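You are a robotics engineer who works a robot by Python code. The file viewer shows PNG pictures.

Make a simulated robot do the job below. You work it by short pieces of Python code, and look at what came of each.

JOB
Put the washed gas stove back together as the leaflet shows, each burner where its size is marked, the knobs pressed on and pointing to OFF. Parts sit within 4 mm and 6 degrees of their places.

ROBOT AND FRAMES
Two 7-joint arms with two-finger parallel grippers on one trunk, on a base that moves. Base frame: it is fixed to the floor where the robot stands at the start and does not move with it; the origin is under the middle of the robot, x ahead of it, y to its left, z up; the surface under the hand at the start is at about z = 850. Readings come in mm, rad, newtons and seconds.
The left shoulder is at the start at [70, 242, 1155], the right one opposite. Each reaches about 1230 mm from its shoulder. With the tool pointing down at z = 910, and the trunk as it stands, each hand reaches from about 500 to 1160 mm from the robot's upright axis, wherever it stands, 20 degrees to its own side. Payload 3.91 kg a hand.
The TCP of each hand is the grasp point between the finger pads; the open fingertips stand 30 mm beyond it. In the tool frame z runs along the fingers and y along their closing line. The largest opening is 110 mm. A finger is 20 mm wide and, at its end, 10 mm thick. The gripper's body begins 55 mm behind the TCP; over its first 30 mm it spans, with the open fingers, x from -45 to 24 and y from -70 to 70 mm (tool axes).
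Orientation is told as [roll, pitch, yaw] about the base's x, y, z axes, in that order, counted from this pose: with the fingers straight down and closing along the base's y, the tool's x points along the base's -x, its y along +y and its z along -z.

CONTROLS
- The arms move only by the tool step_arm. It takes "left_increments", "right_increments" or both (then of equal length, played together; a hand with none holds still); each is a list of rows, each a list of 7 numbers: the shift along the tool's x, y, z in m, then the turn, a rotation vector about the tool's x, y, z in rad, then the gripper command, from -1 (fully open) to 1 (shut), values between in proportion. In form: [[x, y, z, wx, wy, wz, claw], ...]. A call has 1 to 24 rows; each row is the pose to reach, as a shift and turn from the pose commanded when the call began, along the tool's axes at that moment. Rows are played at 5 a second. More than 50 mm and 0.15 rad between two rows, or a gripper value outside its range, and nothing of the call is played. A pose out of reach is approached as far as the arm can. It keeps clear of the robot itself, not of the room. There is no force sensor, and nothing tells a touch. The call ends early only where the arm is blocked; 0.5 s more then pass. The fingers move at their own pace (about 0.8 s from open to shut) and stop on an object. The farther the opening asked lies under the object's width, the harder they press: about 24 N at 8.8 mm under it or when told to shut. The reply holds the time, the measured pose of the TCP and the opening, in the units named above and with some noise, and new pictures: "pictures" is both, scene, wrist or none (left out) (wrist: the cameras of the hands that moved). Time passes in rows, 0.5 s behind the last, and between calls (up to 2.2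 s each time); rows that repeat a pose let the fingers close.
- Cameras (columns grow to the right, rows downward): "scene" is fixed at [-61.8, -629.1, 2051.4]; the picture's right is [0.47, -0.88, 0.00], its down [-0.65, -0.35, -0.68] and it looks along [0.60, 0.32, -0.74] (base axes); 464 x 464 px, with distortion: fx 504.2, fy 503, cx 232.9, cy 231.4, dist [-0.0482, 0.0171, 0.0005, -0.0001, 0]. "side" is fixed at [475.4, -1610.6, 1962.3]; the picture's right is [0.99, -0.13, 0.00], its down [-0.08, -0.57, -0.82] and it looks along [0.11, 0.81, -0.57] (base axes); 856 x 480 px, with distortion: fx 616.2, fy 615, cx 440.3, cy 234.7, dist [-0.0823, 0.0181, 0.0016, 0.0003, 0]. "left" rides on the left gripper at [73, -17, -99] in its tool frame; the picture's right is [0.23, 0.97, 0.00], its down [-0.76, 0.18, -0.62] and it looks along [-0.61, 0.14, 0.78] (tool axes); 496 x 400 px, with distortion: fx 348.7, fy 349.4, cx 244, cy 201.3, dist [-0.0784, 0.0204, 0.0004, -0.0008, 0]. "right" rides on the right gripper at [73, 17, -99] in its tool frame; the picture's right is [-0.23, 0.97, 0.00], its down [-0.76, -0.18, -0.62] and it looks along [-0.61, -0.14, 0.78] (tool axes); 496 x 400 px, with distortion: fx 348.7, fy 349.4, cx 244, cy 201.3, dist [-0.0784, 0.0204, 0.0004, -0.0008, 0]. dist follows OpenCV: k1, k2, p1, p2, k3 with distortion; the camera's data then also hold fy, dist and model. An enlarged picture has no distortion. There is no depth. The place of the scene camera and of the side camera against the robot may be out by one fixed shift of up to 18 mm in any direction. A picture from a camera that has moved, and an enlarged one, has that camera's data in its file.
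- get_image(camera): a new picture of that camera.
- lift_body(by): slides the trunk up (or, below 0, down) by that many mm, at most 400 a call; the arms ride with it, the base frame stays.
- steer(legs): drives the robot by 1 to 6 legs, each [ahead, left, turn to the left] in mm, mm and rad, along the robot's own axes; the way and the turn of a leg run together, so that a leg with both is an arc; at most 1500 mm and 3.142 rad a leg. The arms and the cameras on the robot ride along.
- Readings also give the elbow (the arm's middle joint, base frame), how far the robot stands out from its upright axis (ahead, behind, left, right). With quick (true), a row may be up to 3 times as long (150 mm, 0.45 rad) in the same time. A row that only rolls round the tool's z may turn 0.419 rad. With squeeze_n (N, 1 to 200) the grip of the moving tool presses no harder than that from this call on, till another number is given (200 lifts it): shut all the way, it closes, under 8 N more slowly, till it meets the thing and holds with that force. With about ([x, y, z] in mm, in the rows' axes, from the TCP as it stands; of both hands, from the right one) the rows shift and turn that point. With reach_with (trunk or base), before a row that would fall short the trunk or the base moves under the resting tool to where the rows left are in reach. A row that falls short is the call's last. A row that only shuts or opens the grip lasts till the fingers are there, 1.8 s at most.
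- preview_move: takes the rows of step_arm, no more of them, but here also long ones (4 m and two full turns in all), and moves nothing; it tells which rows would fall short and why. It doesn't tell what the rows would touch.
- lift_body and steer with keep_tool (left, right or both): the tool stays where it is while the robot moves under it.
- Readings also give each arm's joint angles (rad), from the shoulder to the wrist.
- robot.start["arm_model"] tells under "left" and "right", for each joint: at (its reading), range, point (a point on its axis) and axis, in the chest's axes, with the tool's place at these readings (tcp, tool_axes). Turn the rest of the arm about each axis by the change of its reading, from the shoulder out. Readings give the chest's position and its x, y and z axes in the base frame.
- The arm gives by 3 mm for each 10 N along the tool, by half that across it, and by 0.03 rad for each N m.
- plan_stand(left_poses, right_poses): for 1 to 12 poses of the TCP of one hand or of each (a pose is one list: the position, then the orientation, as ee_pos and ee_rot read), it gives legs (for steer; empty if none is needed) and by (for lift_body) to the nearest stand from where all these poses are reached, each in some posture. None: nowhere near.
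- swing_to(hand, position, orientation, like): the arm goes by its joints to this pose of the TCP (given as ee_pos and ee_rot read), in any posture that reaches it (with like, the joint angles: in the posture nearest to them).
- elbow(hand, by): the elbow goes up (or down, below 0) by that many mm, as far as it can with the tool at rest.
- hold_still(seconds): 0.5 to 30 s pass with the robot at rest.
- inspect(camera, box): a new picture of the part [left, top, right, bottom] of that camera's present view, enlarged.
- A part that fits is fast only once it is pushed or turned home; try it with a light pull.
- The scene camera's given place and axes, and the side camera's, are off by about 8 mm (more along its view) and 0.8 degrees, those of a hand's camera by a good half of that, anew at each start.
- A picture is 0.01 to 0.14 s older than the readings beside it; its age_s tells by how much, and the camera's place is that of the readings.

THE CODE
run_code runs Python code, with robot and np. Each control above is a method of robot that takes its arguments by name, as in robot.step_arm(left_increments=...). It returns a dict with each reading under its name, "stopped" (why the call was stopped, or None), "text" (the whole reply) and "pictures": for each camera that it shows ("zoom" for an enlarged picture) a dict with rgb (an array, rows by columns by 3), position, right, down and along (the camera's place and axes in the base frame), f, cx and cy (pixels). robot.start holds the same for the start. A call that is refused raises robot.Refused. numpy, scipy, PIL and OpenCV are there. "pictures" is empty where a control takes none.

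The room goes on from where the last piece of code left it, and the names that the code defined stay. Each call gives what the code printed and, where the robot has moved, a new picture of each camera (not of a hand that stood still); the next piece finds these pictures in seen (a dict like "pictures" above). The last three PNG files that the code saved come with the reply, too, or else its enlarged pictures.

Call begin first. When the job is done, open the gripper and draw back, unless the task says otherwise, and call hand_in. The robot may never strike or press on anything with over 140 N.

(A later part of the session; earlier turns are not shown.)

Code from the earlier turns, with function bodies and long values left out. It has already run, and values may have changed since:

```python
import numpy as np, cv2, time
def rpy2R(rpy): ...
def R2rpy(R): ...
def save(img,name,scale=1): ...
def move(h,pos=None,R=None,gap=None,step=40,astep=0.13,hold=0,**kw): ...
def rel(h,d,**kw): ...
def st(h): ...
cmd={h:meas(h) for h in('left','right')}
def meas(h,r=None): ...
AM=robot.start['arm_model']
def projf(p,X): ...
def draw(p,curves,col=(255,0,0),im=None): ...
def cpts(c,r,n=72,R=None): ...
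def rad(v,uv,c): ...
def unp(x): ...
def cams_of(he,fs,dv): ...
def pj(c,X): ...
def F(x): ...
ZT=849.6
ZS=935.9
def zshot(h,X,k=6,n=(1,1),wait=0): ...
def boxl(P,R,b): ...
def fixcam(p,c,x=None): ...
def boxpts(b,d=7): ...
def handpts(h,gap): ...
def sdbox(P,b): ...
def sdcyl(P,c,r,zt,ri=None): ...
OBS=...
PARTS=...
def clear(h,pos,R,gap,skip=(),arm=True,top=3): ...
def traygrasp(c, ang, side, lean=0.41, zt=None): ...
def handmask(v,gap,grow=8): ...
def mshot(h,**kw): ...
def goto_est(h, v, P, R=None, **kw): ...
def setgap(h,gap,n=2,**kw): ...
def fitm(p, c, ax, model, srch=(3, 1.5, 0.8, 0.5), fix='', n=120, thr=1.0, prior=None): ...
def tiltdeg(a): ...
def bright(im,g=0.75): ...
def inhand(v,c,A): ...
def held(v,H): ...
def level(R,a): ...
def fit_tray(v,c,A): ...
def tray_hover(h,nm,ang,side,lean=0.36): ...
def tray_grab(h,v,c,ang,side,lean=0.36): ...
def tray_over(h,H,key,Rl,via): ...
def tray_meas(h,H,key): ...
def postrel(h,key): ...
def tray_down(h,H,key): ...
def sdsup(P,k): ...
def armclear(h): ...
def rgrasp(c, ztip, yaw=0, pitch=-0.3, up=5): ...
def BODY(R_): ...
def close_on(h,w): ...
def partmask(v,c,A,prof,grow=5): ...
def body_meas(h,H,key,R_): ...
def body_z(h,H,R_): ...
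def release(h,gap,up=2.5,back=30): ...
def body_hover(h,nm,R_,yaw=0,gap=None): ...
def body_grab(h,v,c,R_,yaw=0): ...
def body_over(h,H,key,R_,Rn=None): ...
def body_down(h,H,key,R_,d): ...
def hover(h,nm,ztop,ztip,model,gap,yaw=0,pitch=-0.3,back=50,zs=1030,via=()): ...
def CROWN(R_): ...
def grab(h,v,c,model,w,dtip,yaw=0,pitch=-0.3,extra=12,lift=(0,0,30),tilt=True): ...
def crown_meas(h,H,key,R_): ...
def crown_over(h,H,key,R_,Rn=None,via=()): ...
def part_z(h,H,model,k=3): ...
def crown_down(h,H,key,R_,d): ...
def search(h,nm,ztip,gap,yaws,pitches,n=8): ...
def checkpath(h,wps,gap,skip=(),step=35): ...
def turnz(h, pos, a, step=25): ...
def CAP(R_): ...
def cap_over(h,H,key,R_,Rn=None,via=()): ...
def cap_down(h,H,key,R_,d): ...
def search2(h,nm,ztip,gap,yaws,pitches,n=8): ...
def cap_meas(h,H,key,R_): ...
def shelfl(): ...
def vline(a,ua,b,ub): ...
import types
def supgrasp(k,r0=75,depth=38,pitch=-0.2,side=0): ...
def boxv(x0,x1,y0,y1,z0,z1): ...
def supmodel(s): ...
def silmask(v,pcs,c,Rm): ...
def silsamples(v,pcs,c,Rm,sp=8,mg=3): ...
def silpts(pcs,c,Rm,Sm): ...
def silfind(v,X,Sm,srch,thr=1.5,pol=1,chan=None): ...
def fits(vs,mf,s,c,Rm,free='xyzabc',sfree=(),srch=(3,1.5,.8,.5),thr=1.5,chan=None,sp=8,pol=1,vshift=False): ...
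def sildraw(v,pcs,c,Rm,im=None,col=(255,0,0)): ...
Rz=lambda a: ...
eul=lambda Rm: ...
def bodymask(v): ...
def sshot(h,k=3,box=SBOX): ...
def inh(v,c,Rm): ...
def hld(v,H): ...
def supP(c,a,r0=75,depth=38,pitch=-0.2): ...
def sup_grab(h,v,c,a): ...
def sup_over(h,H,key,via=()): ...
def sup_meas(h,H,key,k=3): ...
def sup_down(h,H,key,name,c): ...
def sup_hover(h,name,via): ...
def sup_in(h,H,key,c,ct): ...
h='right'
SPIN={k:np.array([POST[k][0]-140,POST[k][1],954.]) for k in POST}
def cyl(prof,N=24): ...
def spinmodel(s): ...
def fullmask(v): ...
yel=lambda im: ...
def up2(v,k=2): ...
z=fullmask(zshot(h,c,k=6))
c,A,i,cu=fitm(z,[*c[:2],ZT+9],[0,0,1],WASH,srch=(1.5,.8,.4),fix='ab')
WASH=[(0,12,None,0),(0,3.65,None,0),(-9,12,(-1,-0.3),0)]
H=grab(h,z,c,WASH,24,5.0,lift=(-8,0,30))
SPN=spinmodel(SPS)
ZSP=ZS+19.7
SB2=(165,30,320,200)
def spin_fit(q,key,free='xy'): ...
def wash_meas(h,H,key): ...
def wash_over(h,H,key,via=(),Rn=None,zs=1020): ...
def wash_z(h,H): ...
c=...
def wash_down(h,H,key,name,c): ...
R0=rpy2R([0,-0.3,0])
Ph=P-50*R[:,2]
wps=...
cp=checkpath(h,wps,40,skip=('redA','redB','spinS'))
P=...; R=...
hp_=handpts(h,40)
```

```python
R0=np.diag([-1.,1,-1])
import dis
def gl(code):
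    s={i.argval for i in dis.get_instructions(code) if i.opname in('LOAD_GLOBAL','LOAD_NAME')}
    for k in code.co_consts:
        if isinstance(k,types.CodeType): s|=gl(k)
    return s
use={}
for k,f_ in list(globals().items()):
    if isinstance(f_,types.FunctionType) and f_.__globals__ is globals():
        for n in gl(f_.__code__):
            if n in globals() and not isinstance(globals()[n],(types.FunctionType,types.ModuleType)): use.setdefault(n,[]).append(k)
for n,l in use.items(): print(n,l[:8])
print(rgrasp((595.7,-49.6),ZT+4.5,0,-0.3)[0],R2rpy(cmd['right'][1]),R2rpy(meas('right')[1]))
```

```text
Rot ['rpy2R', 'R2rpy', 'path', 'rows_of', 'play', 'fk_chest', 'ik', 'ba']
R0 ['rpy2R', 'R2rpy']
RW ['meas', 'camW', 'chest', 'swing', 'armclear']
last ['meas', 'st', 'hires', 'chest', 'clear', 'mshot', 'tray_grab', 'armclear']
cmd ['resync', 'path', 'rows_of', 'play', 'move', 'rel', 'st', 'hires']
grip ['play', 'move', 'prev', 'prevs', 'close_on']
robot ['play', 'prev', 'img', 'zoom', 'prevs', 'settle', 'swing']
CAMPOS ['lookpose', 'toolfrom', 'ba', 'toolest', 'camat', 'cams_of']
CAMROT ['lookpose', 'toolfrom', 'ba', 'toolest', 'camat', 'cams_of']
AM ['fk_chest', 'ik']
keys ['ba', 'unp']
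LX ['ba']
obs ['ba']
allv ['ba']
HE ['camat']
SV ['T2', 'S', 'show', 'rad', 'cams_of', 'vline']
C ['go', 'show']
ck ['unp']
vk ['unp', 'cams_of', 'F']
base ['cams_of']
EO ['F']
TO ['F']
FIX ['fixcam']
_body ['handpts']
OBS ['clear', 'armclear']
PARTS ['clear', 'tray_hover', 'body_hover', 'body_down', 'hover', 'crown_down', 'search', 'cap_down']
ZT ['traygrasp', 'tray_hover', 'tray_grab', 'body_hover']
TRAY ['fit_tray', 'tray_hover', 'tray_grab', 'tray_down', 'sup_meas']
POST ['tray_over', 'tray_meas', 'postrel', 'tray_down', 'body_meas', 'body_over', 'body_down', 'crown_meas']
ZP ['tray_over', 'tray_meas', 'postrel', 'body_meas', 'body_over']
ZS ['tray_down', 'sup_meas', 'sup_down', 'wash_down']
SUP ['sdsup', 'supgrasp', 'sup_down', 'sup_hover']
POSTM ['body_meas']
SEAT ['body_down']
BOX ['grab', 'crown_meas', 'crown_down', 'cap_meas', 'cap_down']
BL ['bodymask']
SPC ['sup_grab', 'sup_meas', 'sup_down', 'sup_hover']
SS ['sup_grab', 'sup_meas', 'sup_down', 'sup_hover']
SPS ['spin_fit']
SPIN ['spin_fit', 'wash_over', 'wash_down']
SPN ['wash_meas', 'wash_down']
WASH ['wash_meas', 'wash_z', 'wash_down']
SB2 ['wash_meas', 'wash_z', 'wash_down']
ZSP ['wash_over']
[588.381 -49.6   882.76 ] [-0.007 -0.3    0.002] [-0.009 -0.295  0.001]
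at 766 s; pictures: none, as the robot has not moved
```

```python
Rq=rpy2R([0,-0.3,0]);P,R=rgrasp(PARTS['redA'][0],ZT+4.5,1.571,-0.35);Ph=P-50*R[:,2]
wps=[([640,190,1060],Rq),([660,-120,1070],rpy2R([0,-0.33,0.9])),([755,-165,1040],R),([Ph[0]+10,Ph[1],1030],R),(Ph,R),(P,R)]
cp=checkpath(h,wps,40,skip=('redA','redB','spinS'));print(cp)
assert cp[0][0]>12
for p_,R_ in wps[:3]: move(h,p_,R_,step=25)
v,c=hover(h,'redA',ZT+9,ZT+4.5,WASH,40,yaw=1.571,pitch=-0.35)
z=fullmask(zshot(h,c,k=6));c,A,i,cu=fitm(z,c,[0,0,1],WASH,srch=(1.5,.8,.4),fix='ab');print(c,i,armclear(h))
```

```text
[(24.2, 'fing', 'stove'), (32.7, 'fing', 'stove'), (41.3, 'fing', 'stove')]
[ 764.102 -126.362  882.281] ([(24.2, 'fing', 'stove'), (24.3, 'body', 'stove'), (38.2, 'body', 'supA')], (array([ 1.49,  1.05, -1.71,  1.8 ,  1.76, -1.15, -0.9 ]), np.float64(0.0)))
right pos [ 765.841 -142.355  927.3  ] rpy [-0.002 -0.349  1.574] gap 40.4 cmd [ 764.105 -143.507  929.25 ] [ 0.    -0.35   1.571] q [1.517, 1.094, -1.644, 1.829, 1.784, -1.227, -0.904] t 775.1
[ 764.382 -117.261  858.68 ] [0. 0. 1.] [(116, 120, 0.0), (120, 120, 0.01), (45, 45, -0.0)]
[ 764.331 -117.359  858.912] [(118, 120, 0.01), (120, 120, -0.03), (45, 45, 0.0)] ([(120.6, 'supA'), (148.6, 'stove')], array([ 363., -513., 1169.]))
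at 775 s; pictures: scene, right, side, a.png
```

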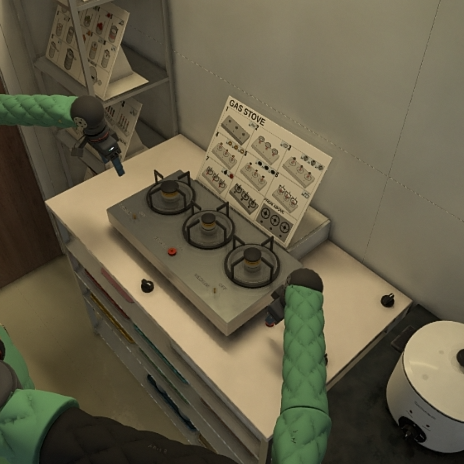

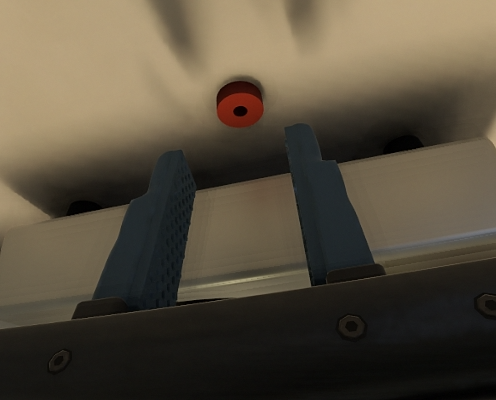

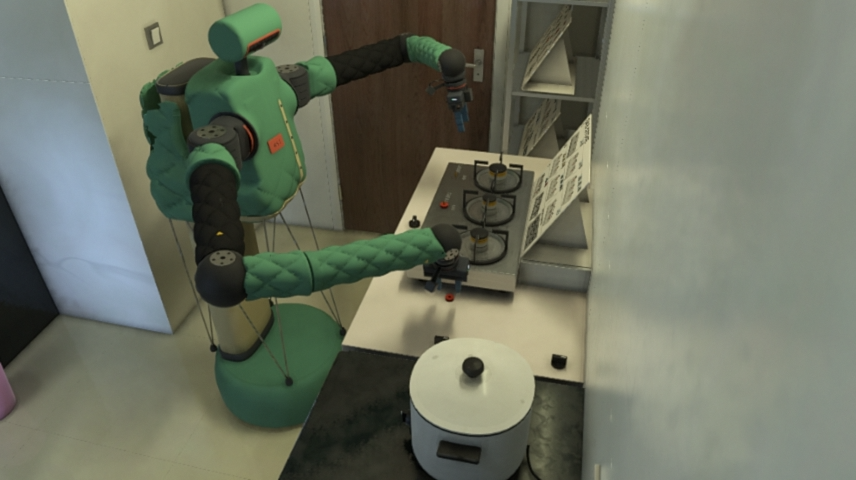

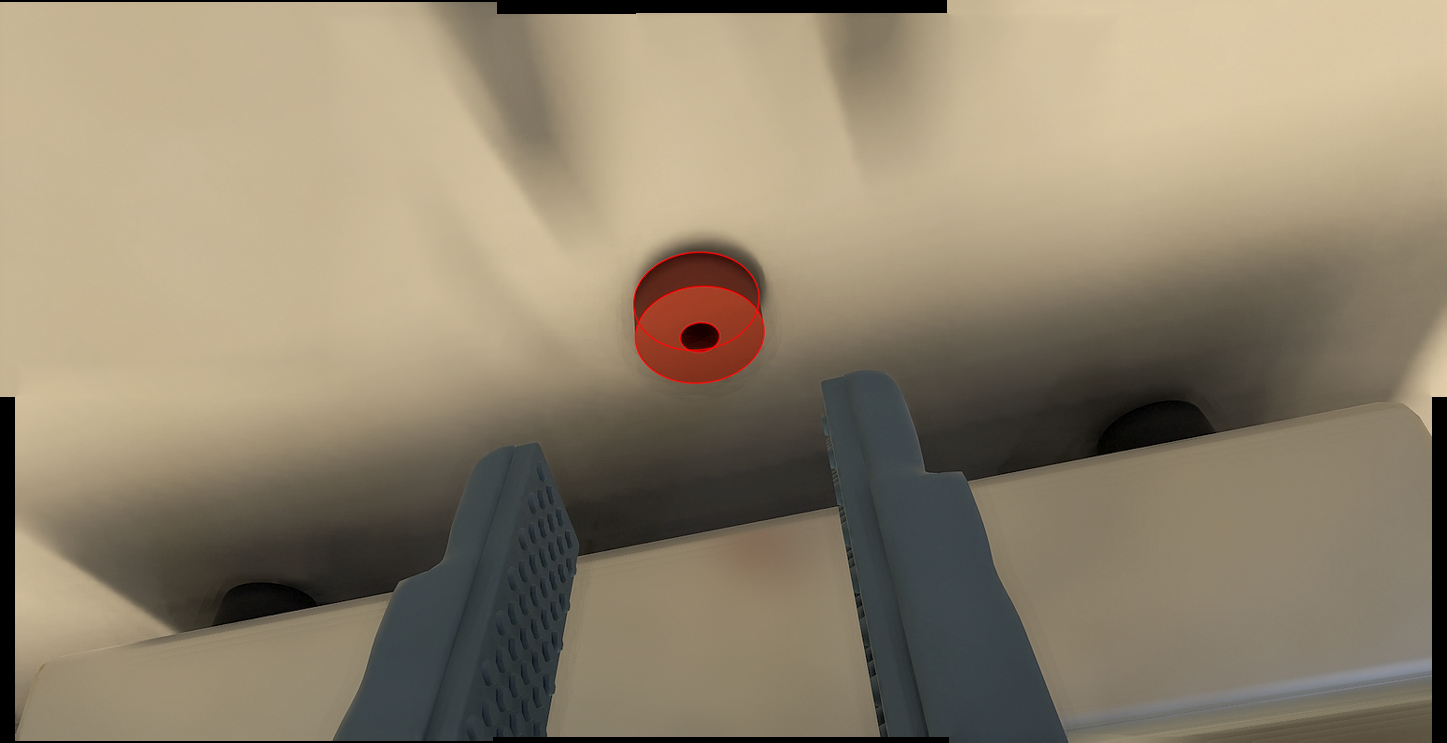

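```python
H=grab(h,z,c,WASH,24,4.7,yaw=1.571,pitch=-0.35,lift=(0,-12,30))
rel(h,[0,-15,60],step=15);move(h,[750,-160,1040],step=20)
turnz(h,[650,-110,1040],-1.571)
d=wash_over(h,H,'M')
```

```text
down [ 764.264 -117.928  859.636] [(117, 120, 0.01), (120, 120, -0.01), (44, 44, -0.0)] (array([ 0.513, -0.622, 25.401]), array([-0.343, -0.001, -0.939]))
gap 22.0
held [ 762.966 -130.836  899.856] [ 0.026 -0.001  1.   ] [(62, 62, 0.01), (120, 120, -0.02), (38, 38, 0.01)] (array([ 1.293, -0.045, 24.787]), array([-0.342, -0.021, -0.939]))
washer [679.911  18.457 982.878] [-0.004 -0.002  1.   ] [63, 120, 38] slip [ 0.088  0.006 -0.055]
spindle [680.257  17.011 935.9  ] [(161, 161), 0.136]
offset [  0.313  -1.462 -18.278]
washer [679.916  16.096 967.905] [-0.004 -0.002  1.   ] [63, 120, 38] slip [ 0.077  0.003 -0.038]
spindle [679.557  16.754 935.9  ] [(98, 98), 0.075]
offset [-0.391  0.64  -3.305]
at 794 s; pictures: scene, right, side, b.png, a.png
```

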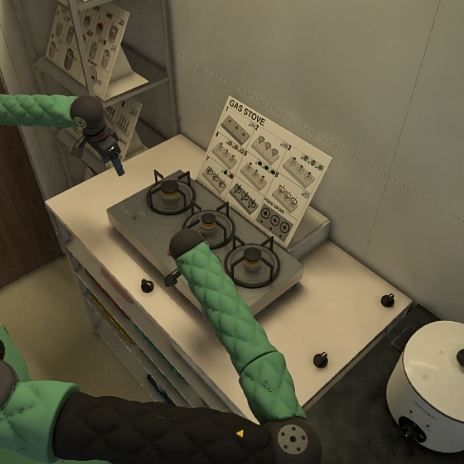

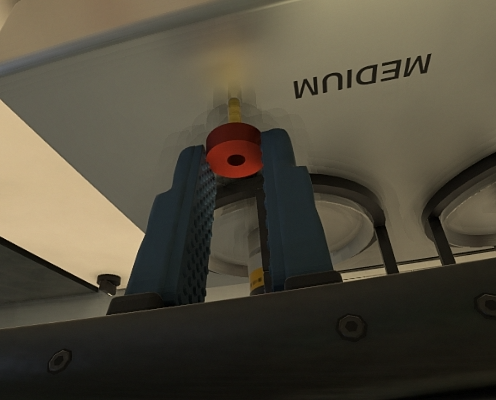

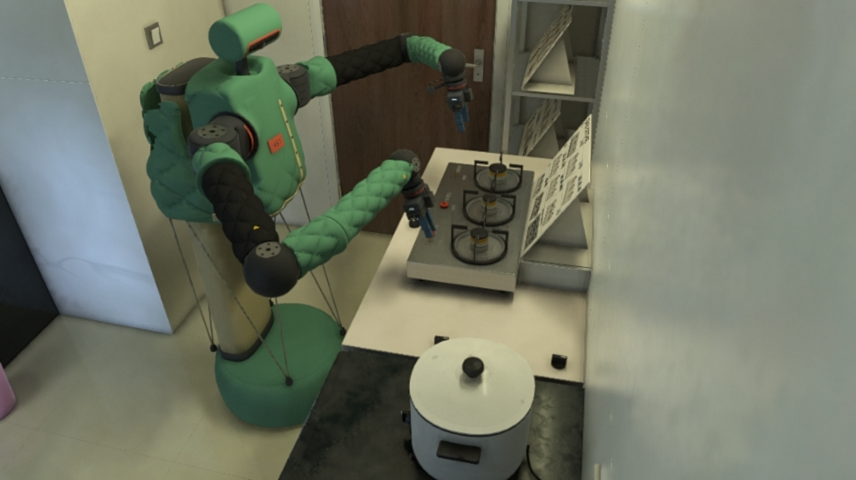

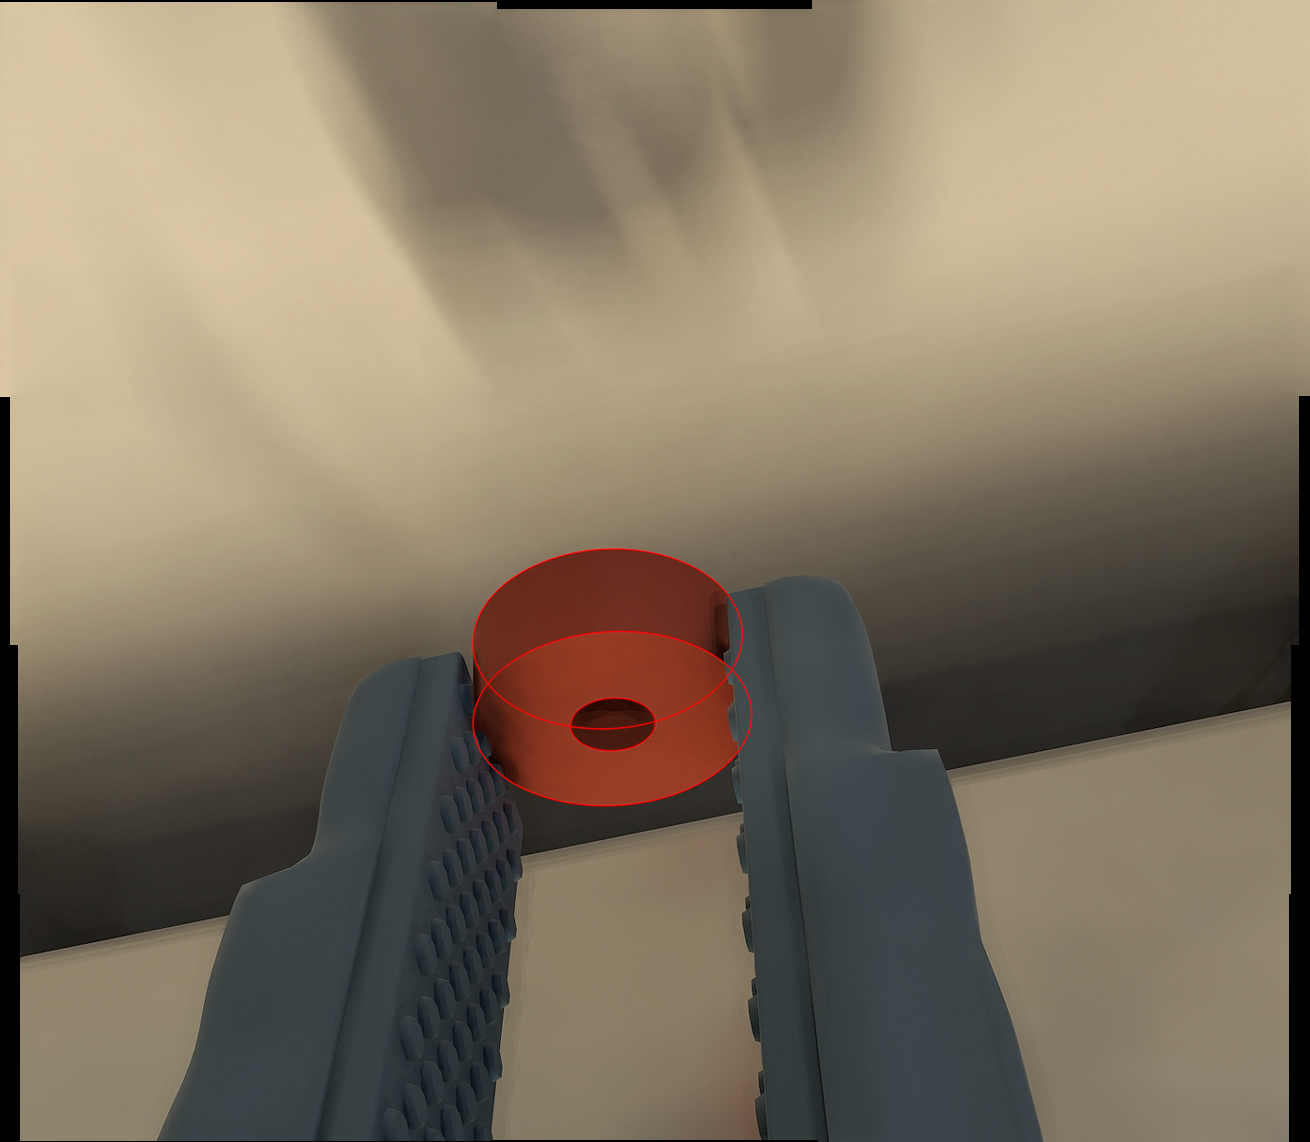

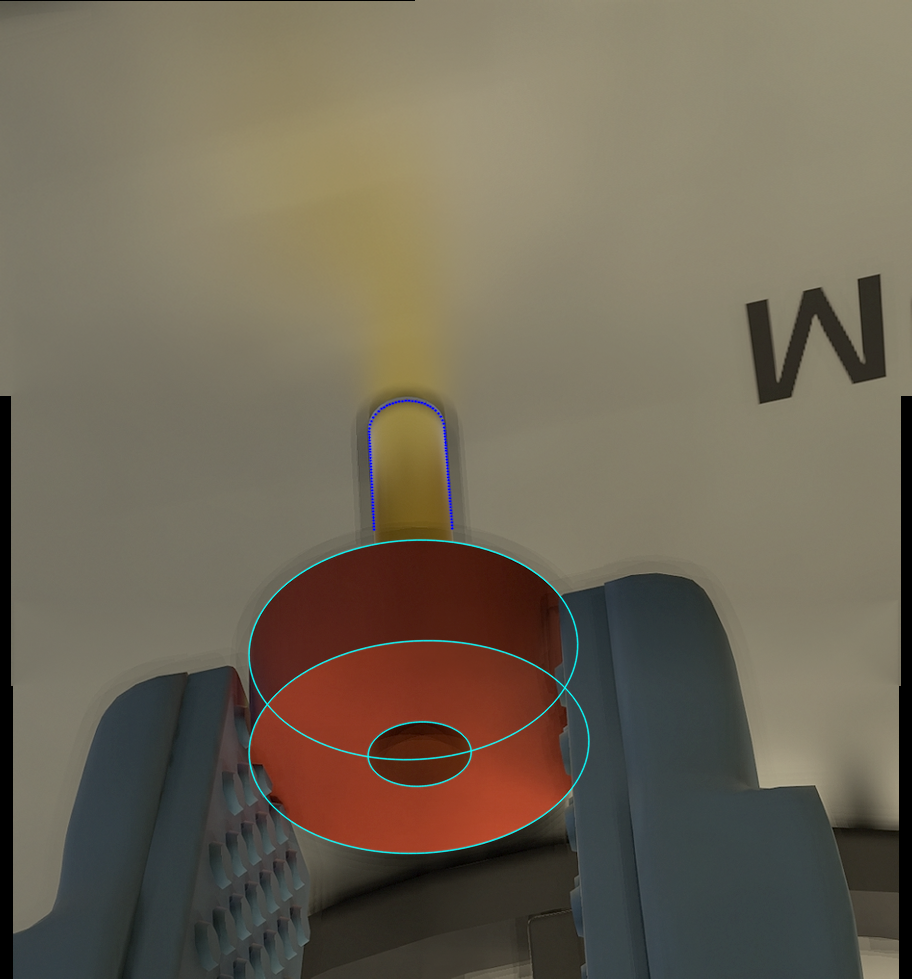

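```python
def wash_thread(h,H,key,name,d):
    rel(h,[d[0]*.8,d[1]*.8,-1.5],step=2);rel(h,[0,0,d[2]+1.5-4.5],step=1.3)
    c,A=wash_z(h,H);assert c[2]<ZSP+9-3 and A[2]>.998
    rel(h,[0,0,-8],step=1.6);c,A=wash_z(h,H);assert c[2]<ZSP+9-10.5 and A[2]>.998
    wash_down(h,H,key,name,c)
wash_thread(h,H,'M','redA',d)
```

```text
top [680.23  16.72 960.26] A [-0.003 -0.002  1.   ] slip [ 0.06 -0.   -0.01] lag [ 0.47  0.56 -0.26] [63, 120, 38]
top [679.5   16.44 952.53] A [-0.003 -0.001  1.   ] slip [ 0.07 -0.01 -0.02] lag [-0.24  0.26  0.  ] [63, 87, 38]
top [681.04  16.98 945.38] A [-0.    -0.004  1.   ] slip [ 0.12  0.02 -0.11] lag [1.39 0.76 1.72] [57, 91, 38]
placed [679.169  16.323 944.266] [ 0.002 -0.001  1.   ] [(116, 120, 0.0), (45, 45, 0.0)]
at 804 s; pictures: scene, right, side, b.png, a.png
```

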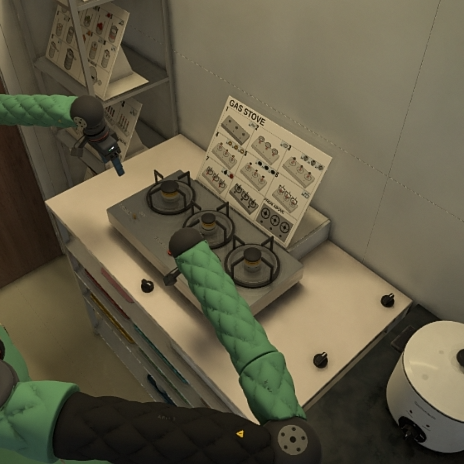

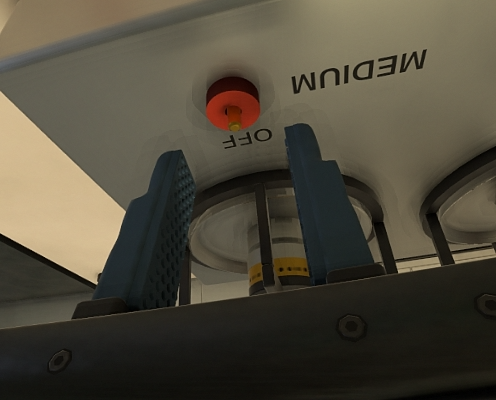

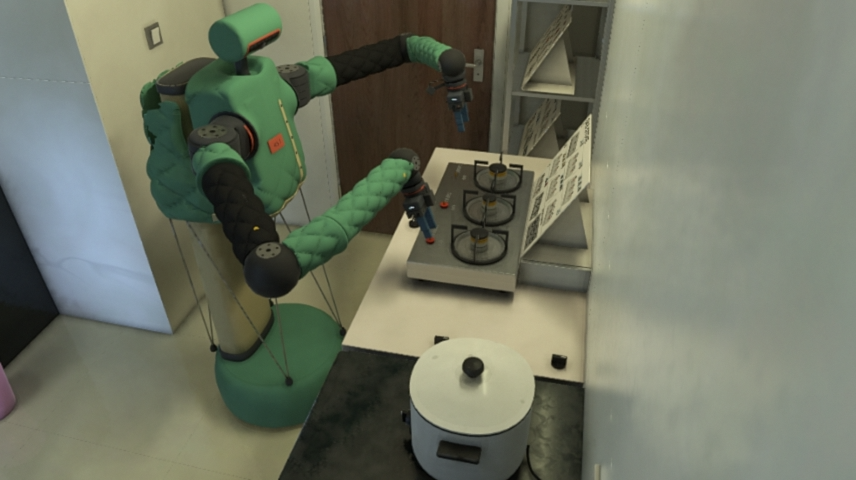

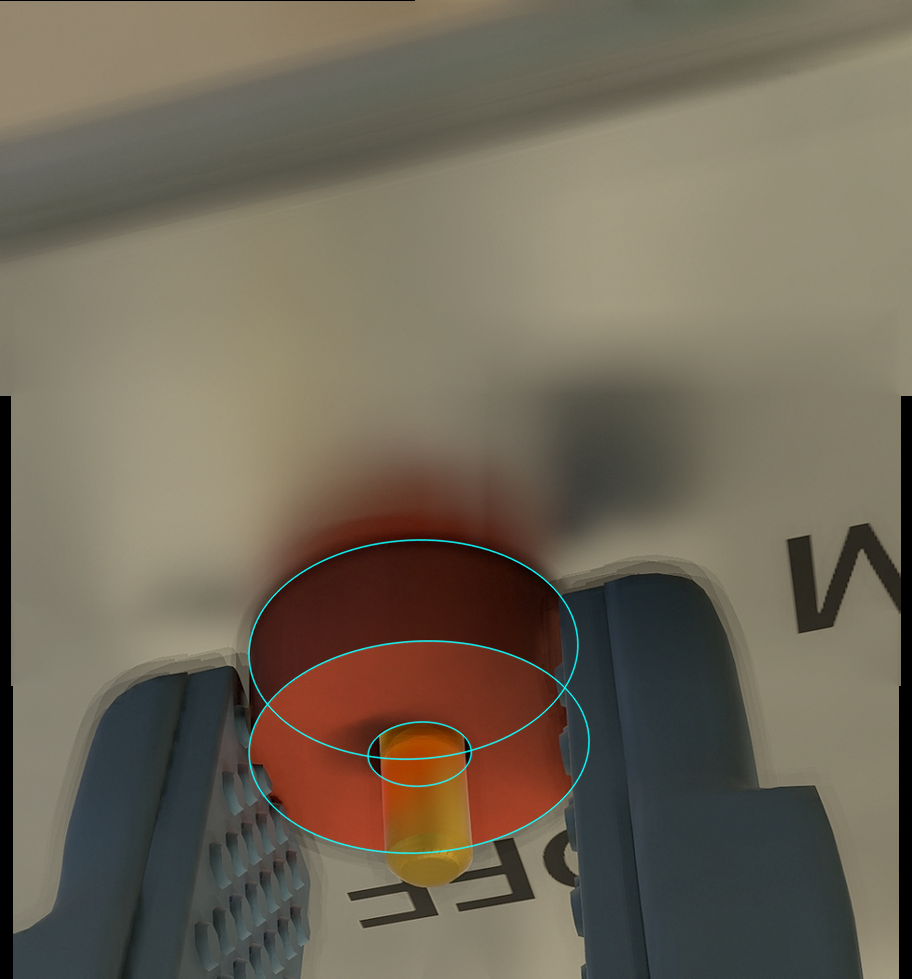

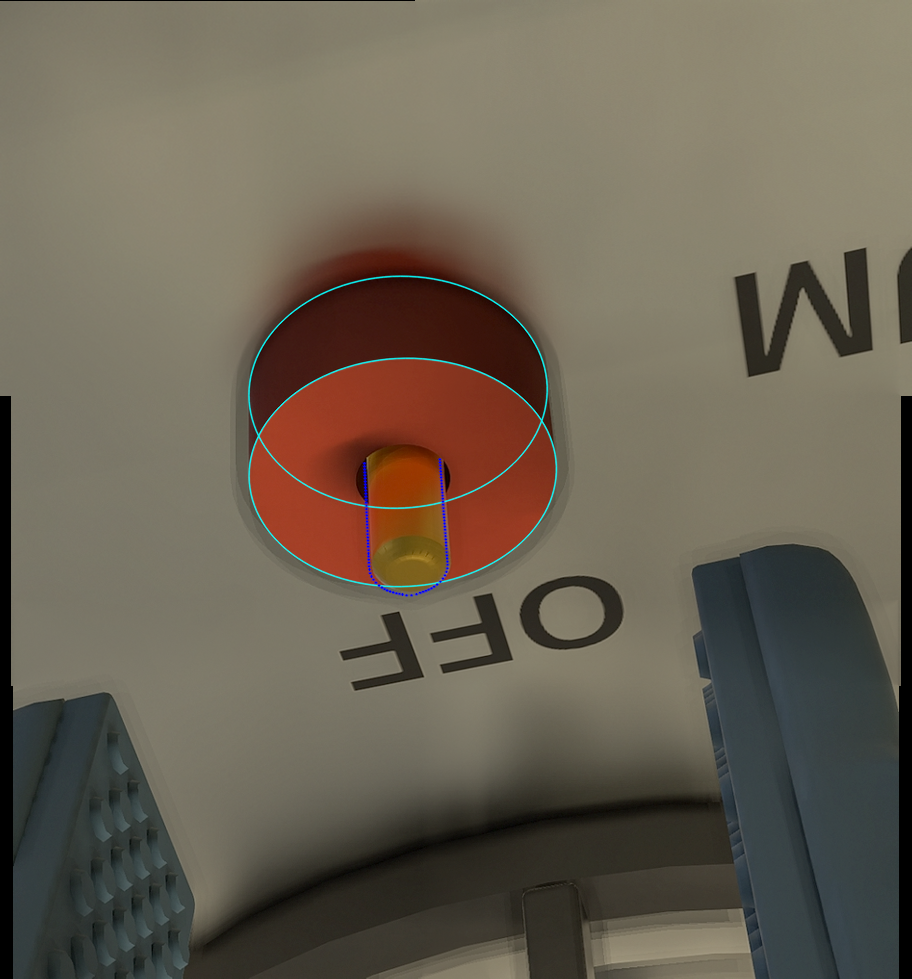

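```python
move('right',[640,0,1060],step=20)
h='left';st(h)
print([(j['range']) for j in AM[h]['joints']] if 'joints' in AM[h] else AM[h].keys())
for pt in (-.6,-.45,-.3,.3,.45,.6):
    for yaw in ((-1.4,-1.2,-1.0,-.8,-.6,-.4,-.2) if pt<0 else (1.7,1.9,2.1,2.3,2.5,2.7)):
        P,R=rgrasp(PARTS['redC'][0],ZT+4.5+max(0,10*abs(np.sin(pt))-3),yaw,pt);o,q=clear(h,P,R,38,skip=('redC',),arm=False)
        if o[0][0]>3:
            o2,q=clear(h,P,R,38,skip=('redC',));print(pt,yaw,o[:2],'|',o2[:2],q)
```

```text
left pos [ 680.606  483.923 1110.3  ] rpy [ 0.005 -0.201  0.001] gap 69.6 cmd [ 680.  480. 1110.] [-0.    -0.201  0.002] q [1.56, 1.086, -1.316, 2.159, -1.625, 1.682, -2.075] t 804.8
dict_keys(['at', 'range', 'point', 'axis', 'slides', 'tcp', 'tool_axes'])
-0.6 -1.4 [(15.4, 'body', 'wall'), (38.3, 'body', 'stove')] | [(15.4, 'body', 'wall'), (38.3, 'body', 'stove')] (array([ 1.72,  0.46, -2.57,  0.87, -2.86, -0.97, -1.88]), np.float64(8.47))
-0.6 -1.2 [(20.6, 'body', 'wall'), (30.6, 'body', 'stove')] | [(10.9, 'fore', 'stove'), (14.1, 'fore', 'supC')] (array([ 1.92,  0.58, -2.57,  1.49, -1.71,  0.09, -3.  ]), np.float64(15.29))
-0.6 -1.0 [(18.9, 'body', 'stove'), (28.2, 'body', 'wall')] | [(18.9, 'body', 'stove'), (19.2, 'fore', 'supC')] (array([ 1.89,  0.61, -2.49,  1.46, -1.57,  0.22, -3.  ]), np.float64(11.7))
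-0.6 -0.8 [(4.9, 'body', 'stove'), (21.6, 'body', 'leaflet')] | [(4.9, 'body', 'stove'), (21.6, 'body', 'leaflet')] (array([ 1.75,  0.7 , -2.19,  1.41, -1.57,  0.46, -3.  ]), np.float64(7.51))
-0.45 -1.4 [(13.1, 'body', 'wall'), (38.3, 'body', 'stove')] | [(-2.5, 'fore', 'supC'), (1.5, 'fore', 'stove')] (array([ 1.92,  0.57, -2.57,  1.5 , -1.88,  0.16, -3.  ]), np.float64(18.93))
-0.45 -1.2 [(15.7, 'body', 'wall'), (30.6, 'body', 'stove')] | [(2.0, 'fore', 'supC'), (15.5, 'fore', 'stove')] (array([ 1.93,  0.55, -2.57,  1.49, -1.68,  0.24, -3.  ]), np.float64(15.77))
-0.45 -1.0 [(19.3, 'body', 'stove'), (21.0, 'body', 'wall')] | [(15.9, 'fore', 'supC'), (19.3, 'body', 'stove')] (array([ 1.88,  0.6 , -2.43,  1.45, -1.57,  0.42, -3.  ]), np.float64(12.33))
-0.45 -0.8 [(12.0, 'body', 'leaflet'), (14.6, 'body', 'stove')] | [(12.0, 'body', 'leaflet'), (14.6, 'body', 'stove')] (array([ 1.73,  0.67, -2.13,  1.38, -1.57,  0.66, -3.  ]), np.float64(8.2))
-0.45 -0.6 [(3.9, 'body', 'leaflet'), (5.8, 'body', 'stove')] | [(3.9, 'body', 'leaflet'), (5.8, 'body', 'stove')] (array([ 1.62,  0.69, -1.92,  1.31, -1.57,  0.8 , -3.  ]), np.float64(3.67))
-0.3 -1.4 [(10.8, 'body', 'wall'), (31.2, 'body', 'stand')] | [(-16.2, 'fore', 'supC'), (8.6, 'fore', 'stove')] (array([ 1.93,  0.53, -2.57,  1.51, -1.86,  0.31, -3.  ]), np.float64(19.23))
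-0.3 -1.2 [(10.8, 'body', 'wall'), (20.2, 'body', 'stand')] | [(-1.8, 'fore', 'supC'), (10.8, 'body', 'wall')] (array([ 1.94,  0.51, -2.57,  1.48, -1.66,  0.39, -3.  ]), np.float64(16.27))
-0.3 -1.0 [(10.8, 'body', 'leaflet'), (13.0, 'body', 'stand')] | [(10.8, 'body', 'leaflet'), (10.8, 'fore', 'leaflet')] (array([ 1.86,  0.58, -2.37,  1.43, -1.57,  0.61, -3.  ]), np.float64(12.98))
0.3 2.3 [(4.3, 'cam', 'wall'), (7.1, 'cam', 'leaflet')] | [(4.3, 'cam', 'wall'), (7.1, 'cam', 'leaflet')] (array([ 1.29,  0.61, -1.28,  1.08, -1.71,  1.3 , -0.41]), np.float64(0.0))
0.45 1.7 [(15.4, 'body', 'wall'), (17.0, 'cam', 'leaflet')] | [(15.4, 'body', 'wall'), (17.0, 'cam', 'leaflet')] (array([ 1.3 ,  0.57, -1.26,  0.91, -1.44,  1.37, -1.17]), np.float64(0.0))
0.45 1.9 [(17.0, 'cam', 'leaflet'), (21.0, 'body', 'wall')] | [(17.0, 'cam', 'leaflet'), (21.0, 'body', 'wall')] (array([ 1.29,  0.61, -1.27,  1.  , -1.48,  1.28, -0.94]), np.float64(0.0))
0.45 2.1 [(18.9, 'cam', 'leaflet'), (20.6, 'cam', 'wall')] | [(18.9, 'cam', 'leaflet'), (20.6, 'cam', 'wall')] (array([ 1.27,  0.64, -1.26,  1.08, -1.56,  1.21, -0.69]), np.float64(0.0))
0.45 2.3 [(7.1, 'body', 'stove'), (18.3, 'cam', 'wall')] | [(7.1, 'body', 'stove'), (18.3, 'cam', 'wall')] (array([ 1.25,  0.66, -1.24,  1.15, -1.67,  1.17, -0.43]), np.float64(0.0))
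0.6 1.7 [(16.9, 'body', 'wall'), (35.2, 'cam', 'wall')] | [(16.9, 'body', 'wall'), (35.2, 'cam', 'wall')] (array([ 1.26,  0.59, -1.21,  0.9 , -1.32,  1.33, -1.24]), np.float64(0.0))
0.6 1.9 [(24.9, 'body', 'wall'), (32.4, 'cam', 'wall')] | [(24.9, 'body', 'wall'), (32.4, 'cam', 'wall')] (array([ 1.25,  0.64, -1.23,  1.01, -1.37,  1.2 , -1.  ]), np.float64(0.0))
0.6 2.1 [(21.6, 'body', 'stove'), (31.6, 'cam', 'wall')] | [(21.6, 'body', 'stove'), (31.6, 'cam', 'wall')] (array([ 1.23,  0.68, -1.23,  1.11, -1.46,  1.1 , -0.75]), np.float64(0.0))
0.6 2.3 [(7.1, 'body', 'stove'), (32.0, 'body', 'stand')] | [(7.1, 'body', 'stove'), (32.0, 'body', 'stand')] (array([ 1.21,  0.71, -1.21,  1.2 , -1.61,  1.03, -0.47]), np.float64(0.0))
at 805 s; pictures: scene, right, side
```

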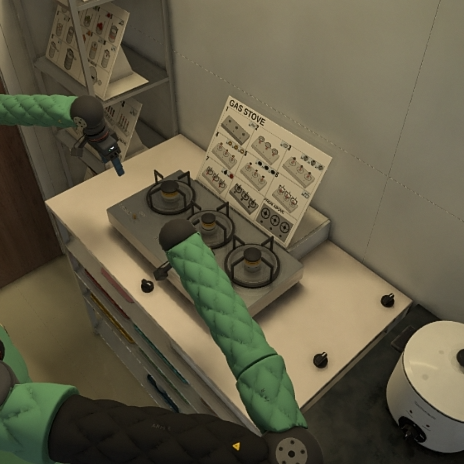

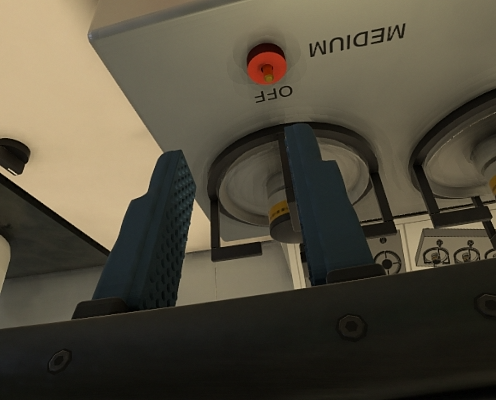

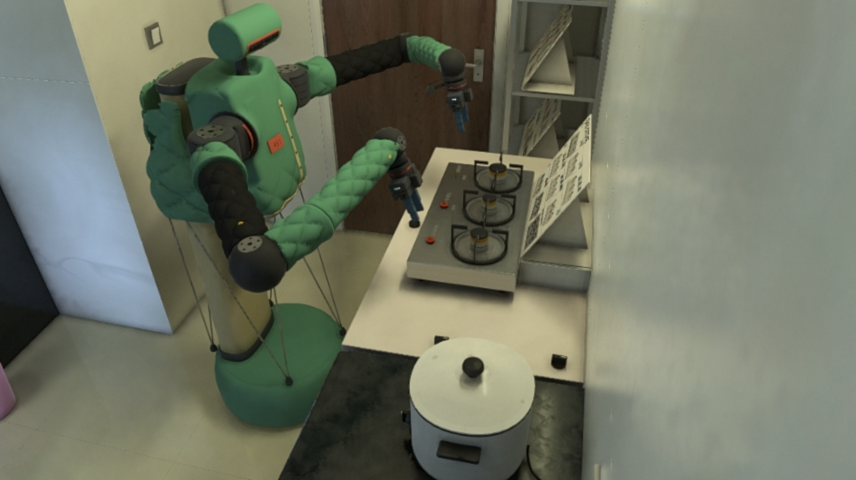

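```python
YW,PT=1.95,0.55
def cgrasp(c,zlow=1.2,xo=-4.5):
    R=rpy2R([0,PT,YW]);tipz=c[2]-9+zlow+10*np.sin(PT)
    # the washer's axis crosses the finger's end edge at tool x = xo
    q=R@np.array([xo,0,30.]);P=np.array([c[0]-q[0],c[1]-q[1],tipz-30*R[2,2]]);return P,R
P,R=cgrasp(np.r_[PARTS['redC'][0],ZT+9]);print(P,clear(h,P,R,38,skip=('redC',)))
wps=[([720,560,1130],rpy2R([0,0,1.0])),([800,590,1120],R),([980,580,1060],R),(P-110*R[:,2],R),(P-50*R[:,2],R),(P,R)]
cp=checkpath(h,wps,38,skip=('redC',));print(cp,[w[0] for w in wps[3:]]);assert cp[0][0]>15
for p_,R_ in wps[:4]: move(h,p_,R_,gap=38,step=22);print(armclear(h))
st(h);v=bodymask(mshot(h,box=(0,0,496,300),k=3))
c,A,i,cu=fitm(v,np.r_[PARTS['redC'][0],ZT+9],[0,0,1],WASH[:2],fix='zab',srch=(4,2,1));print(c,i)
ln=[np.array([[1130,y,ZT] for y in (400,700)]),np.array([[x,428,937] for x in (950,1125)]),np.array([[x,428,ZT] for x in (950,1125)])]
save(bright(draw(v,cu+[np.linspace(*l,20) for l in ln])),'a.png')
```

```text
[1042.515  499.003  881.603] ([(25.5, 'body', 'wall'), (29.0, 'cam', 'wall'), (30.0, 'cam', 'leaflet')], (array([ 1.26,  0.64, -1.24,  1.03, -1.43,  1.2 , -0.92]), np.float64(0.0)))
[(-14.4, 'fore', 'shelf'), (-12.6, 'fore', 'shelf'), (-7.1, 'fore', 'shelf')] [array([1021.232,  552.414,  975.38 ]), array([1032.841,  523.281,  924.229]), array([1042.515,  499.003,  881.603])]
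Traceback (most recent call last):
  File "code131", line 8, in <module>
    cp=checkpath(h,wps,38,skip=('redC',));print(cp,[w[0] for w in wps[3:]]);assert cp[0][0]>15
                                                                                   ^^^^^^^^^^^
AssertionError
at 805 s; pictures: none, as the robot has not moved
```

```python
for p_,R_ in wps: print(np.round(p_),clear(h,np.array(p_,float),R_,38,skip=('redC',)))
print(OBS['shelf'](np.array([[800,700,1100.],[700,800,1100],[900,750,1200],[1100,750,1000]])))
for vv in (480,500,520,540):
    for uu,zz in ((760,1110),(850,1090),(940,1060),(1000,1020)):
        print(uu,vv,zz,clear(h,np.array([uu,vv,zz],float),R,38,skip=('redC',))[0][:2])
```

```text
[ 720  560 1130] ([(136.1, 'fing', 'supC'), (136.1, 'fore', 'shelf'), (164.3, 'body', 'shelf')], (array([ 1.59,  1.09, -1.34,  1.92, -1.48,  1.8 , -1.29]), np.float64(0.0)))
[ 800  590 1120] ([(28.4, 'fore', 'shelf'), (37.1, 'wrist', 'shelf'), (51.2, 'body', 'shelf')], (array([ 1.5 ,  1.17, -1.3 ,  1.75, -1.25,  1.32, -0.61]), np.float64(0.0)))
[ 980  580 1060] ([(-14.4, 'fore', 'shelf'), (43.7, 'wrist', 'shelf'), (61.2, 'body', 'shelf')], (array([ 1.42,  0.85, -1.25,  1.25, -1.33,  1.36, -0.82]), np.float64(0.0)))
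[1021.  552.  975.] ([(7.6, 'fore', 'shelf'), (46.8, 'body', 'wall'), (50.3, 'cam', 'wall')], (array([ 1.34,  0.75, -1.24,  1.12, -1.38,  1.29, -0.89]), np.float64(0.0)))
[1033.  523.  924.] ([(29.3, 'fore', 'shelf'), (35.2, 'body', 'wall'), (38.7, 'cam', 'wall')], (array([ 1.3 ,  0.69, -1.24,  1.08, -1.41,  1.24, -0.9 ]), np.float64(0.0)))
[1043.  499.  882.] ([(25.5, 'body', 'wall'), (29.0, 'cam', 'wall'), (30.0, 'cam', 'leaflet')], (array([ 1.26,  0.64, -1.24,  1.03, -1.43,  1.2 , -0.92]), np.float64(0.0)))
[71. 88. 21. 21.]
760 480 1110 [(79.9, 'fing', 'supC'), (107.0, 'fing', 'capL')]
850 480 1090 [(54.8, 'fing', 'supC'), (76.5, 'fing', 'capL')]
940 480 1060 [(41.5, 'fing', 'leaflet'), (54.2, 'fore', 'shelf')]
1000 480 1020 [(21.4, 'cam', 'leaflet'), (23.8, 'fing', 'leaflet')]
760 500 1110 [(83.6, 'fing', 'supC'), (115.5, 'fore', 'shelf')]
850 500 1090 [(55.0, 'fing', 'supC'), (70.9, 'fore', 'shelf')]
940 500 1060 [(42.0, 'fore', 'shelf'), (53.6, 'fing', 'leaflet')]
1000 500 1020 [(34.5, 'cam', 'leaflet'), (38.0, 'fore', 'shelf')]
760 520 1110 [(91.5, 'fing', 'supC'), (102.8, 'fore', 'shelf')]
850 520 1090 [(57.0, 'fore', 'shelf'), (59.8, 'fing', 'supC')]
940 520 1060 [(29.2, 'fore', 'shelf'), (64.6, 'fing', 'leaflet')]
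1000 520 1020 [(24.7, 'fore', 'shelf'), (51.0, 'cam', 'leaflet')]
760 540 1110 [(88.0, 'fore', 'shelf'), (98.1, 'wrist', 'shelf')]
850 540 1090 [(44.1, 'fore', 'shelf'), (70.0, 'fing', 'supC')]
940 540 1060 [(17.5, 'fore', 'shelf'), (83.7, 'wrist', 'shelf')]
1000 540 1020 [(12.0, 'fore', 'shelf'), (68.0, 'body', 'wall')]
at 805 s; pictures: none, as the robot has not moved
```

```python
wps=[([700,490,1130],rpy2R([0,0,1.0])),([760,495,1120],R),([860,495,1095],R),([940,497,1060],R),([1000,505,1010],R),([1025,512,950],R),(P-40*R[:,2],R),(P,R)]
cp=checkpath(h,wps,38,skip=('redC',));print(cp);assert cp[0][0]>20
for p_,R_ in wps[:5]:
    move(h,p_,R_,gap=38,step=20);ac=armclear(h);print(ac);assert ac[0][0][0]>20
st(h);v=bodymask(mshot(h,box=(0,0,496,300),k=3))
c,A,i,cu=fitm(v,np.r_[PARTS['redC'][0],ZT+9],[0,0,1],WASH[:2],fix='zab',srch=(4,2,1));print(c,i)
ln=[np.array([[1130,y,ZT] for y in (400,700)]),np.array([[x,428,937] for x in (950,1125)]),np.array([[x,428,ZT] for x in (950,1125)])]
save(bright(draw(v,cu+[np.linspace(*l,20) for l in ln])),'a.png')
```

```text
[(25.5, 'body', 'wall'), (29.4, 'body', 'wall'), (33.0, 'fore', 'shelf')]
([(178.9, 'shelf'), (269.5, 'supC')], array([ 402.,  880., 1199.]))
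([(119.0, 'shelf'), (252.3, 'supC')], array([ 353.,  910., 1162.]))
([(68.8, 'shelf'), (191.2, 'leaflet')], array([ 416.,  869., 1144.]))
([(41.3, 'shelf'), (108.1, 'leaflet')], array([ 461.,  830., 1148.]))
([(31.1, 'shelf'), (103.3, 'wall')], array([ 497.,  792., 1127.]))
left pos [1000.954  504.526 1010.3  ] rpy [0.003 0.549 1.951] gap 37.6 cmd [1000.  505. 1010.] [-0.    0.55  1.95] q [1.407, 0.785, -1.292, 1.281, -1.367, 1.272, -0.75] t 814.2
[1048.086  488.091  858.6  ] [(44, 44, 0.0), (0, 0, 0)]
at 815 s; pictures: scene, left, side, a.png
```

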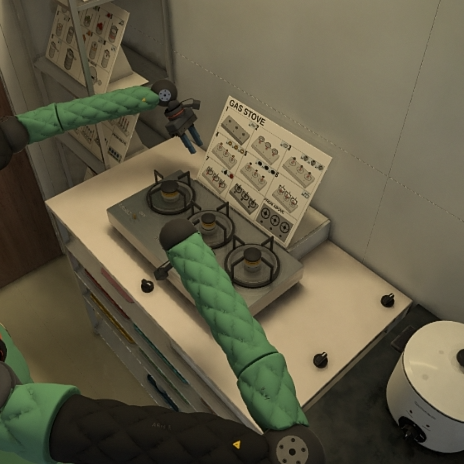

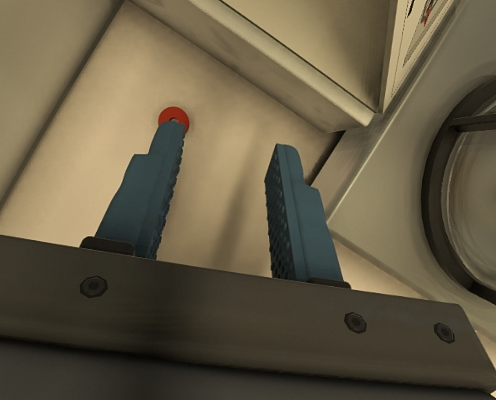

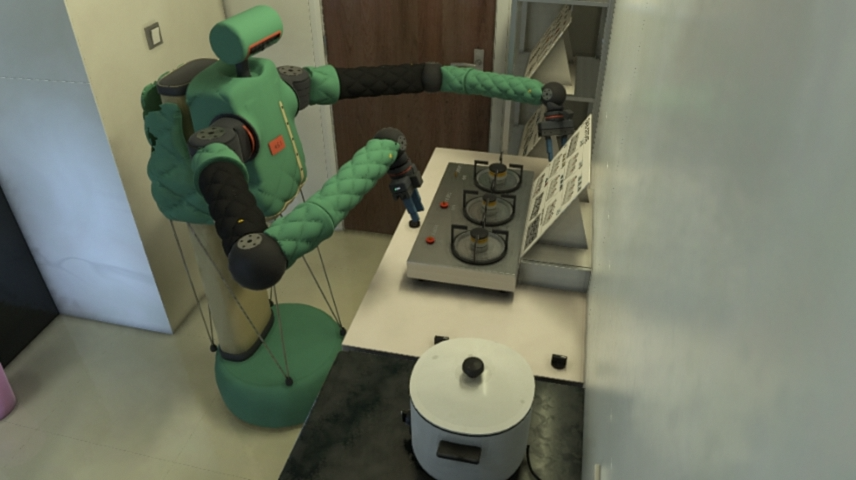

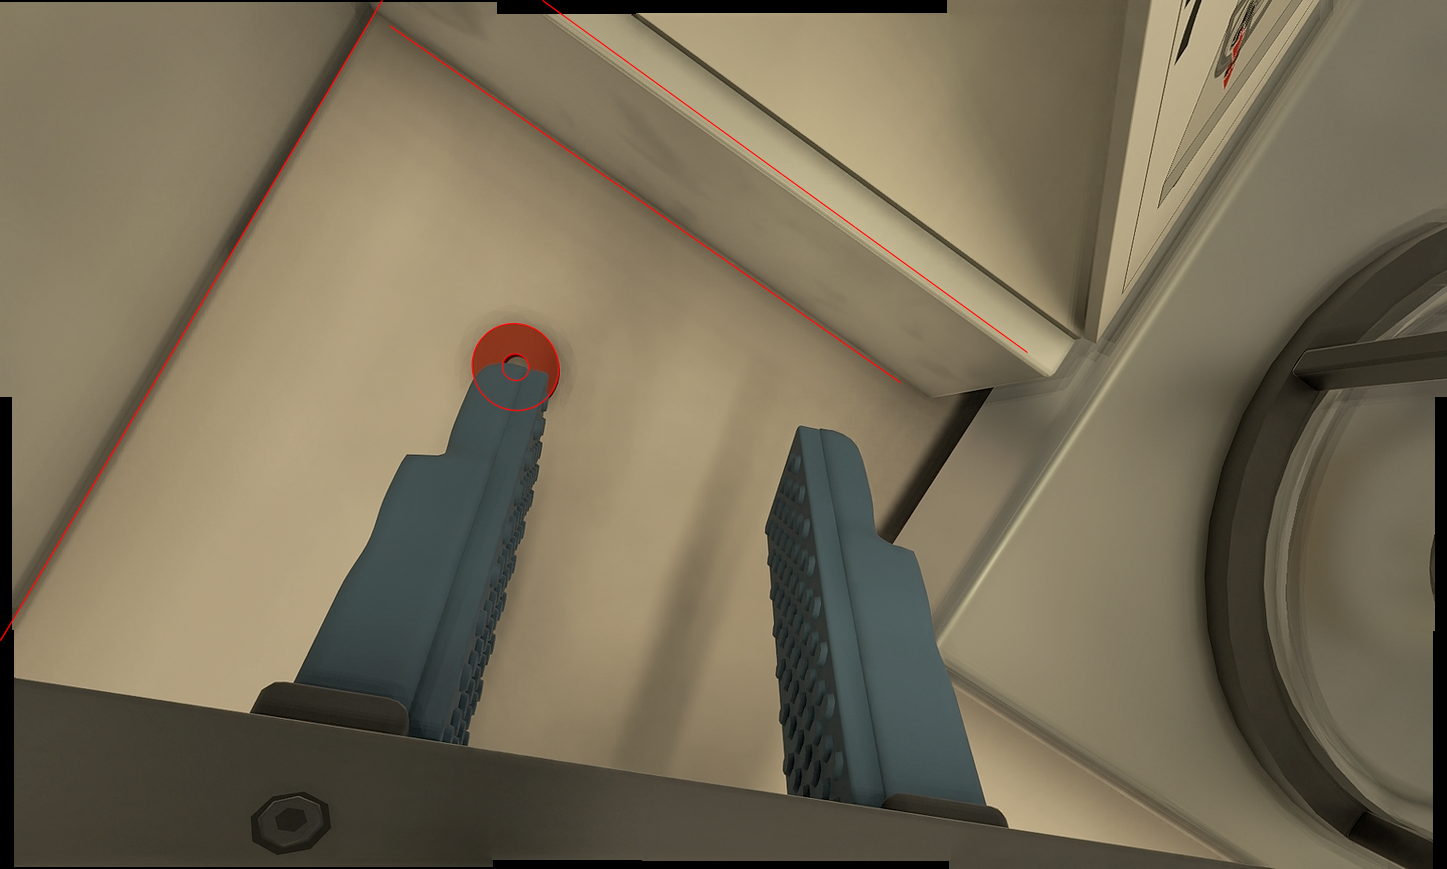

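```python
P,R=cgrasp(c)
move(h,[1026,512,950],R,step=15);move(h,P-35*R[:,2],R,step=12);print(armclear(h))
v=mshot(h,box=SB2,k=6)
WTOP=[WASH[0],WASH[1]]
c,A,i,cu=fitm(v,c,[0,0,1],WTOP,fix='zab',srch=(3,1.5,.8));print(c,i)
c2,A,i,cu=fitm(v,c,[0,0,1],WTOP,fix='ab',srch=(.8,.4));print(c2,i)
save(bright(draw(v,cu,col=(0,255,255))),'a.png')
```

```text
([(30.2, 'shelf'), (66.2, 'wall')], array([ 513.,  762., 1085.]))
[1048.064  487.687  858.6  ] [(98, 120, -0.06), (110, 120, -0.06)]
[1048.096  487.823  859.802] [(107, 120, 0.01), (120, 120, -0.04)]
at 818 s; pictures: scene, left, side, a.png
```

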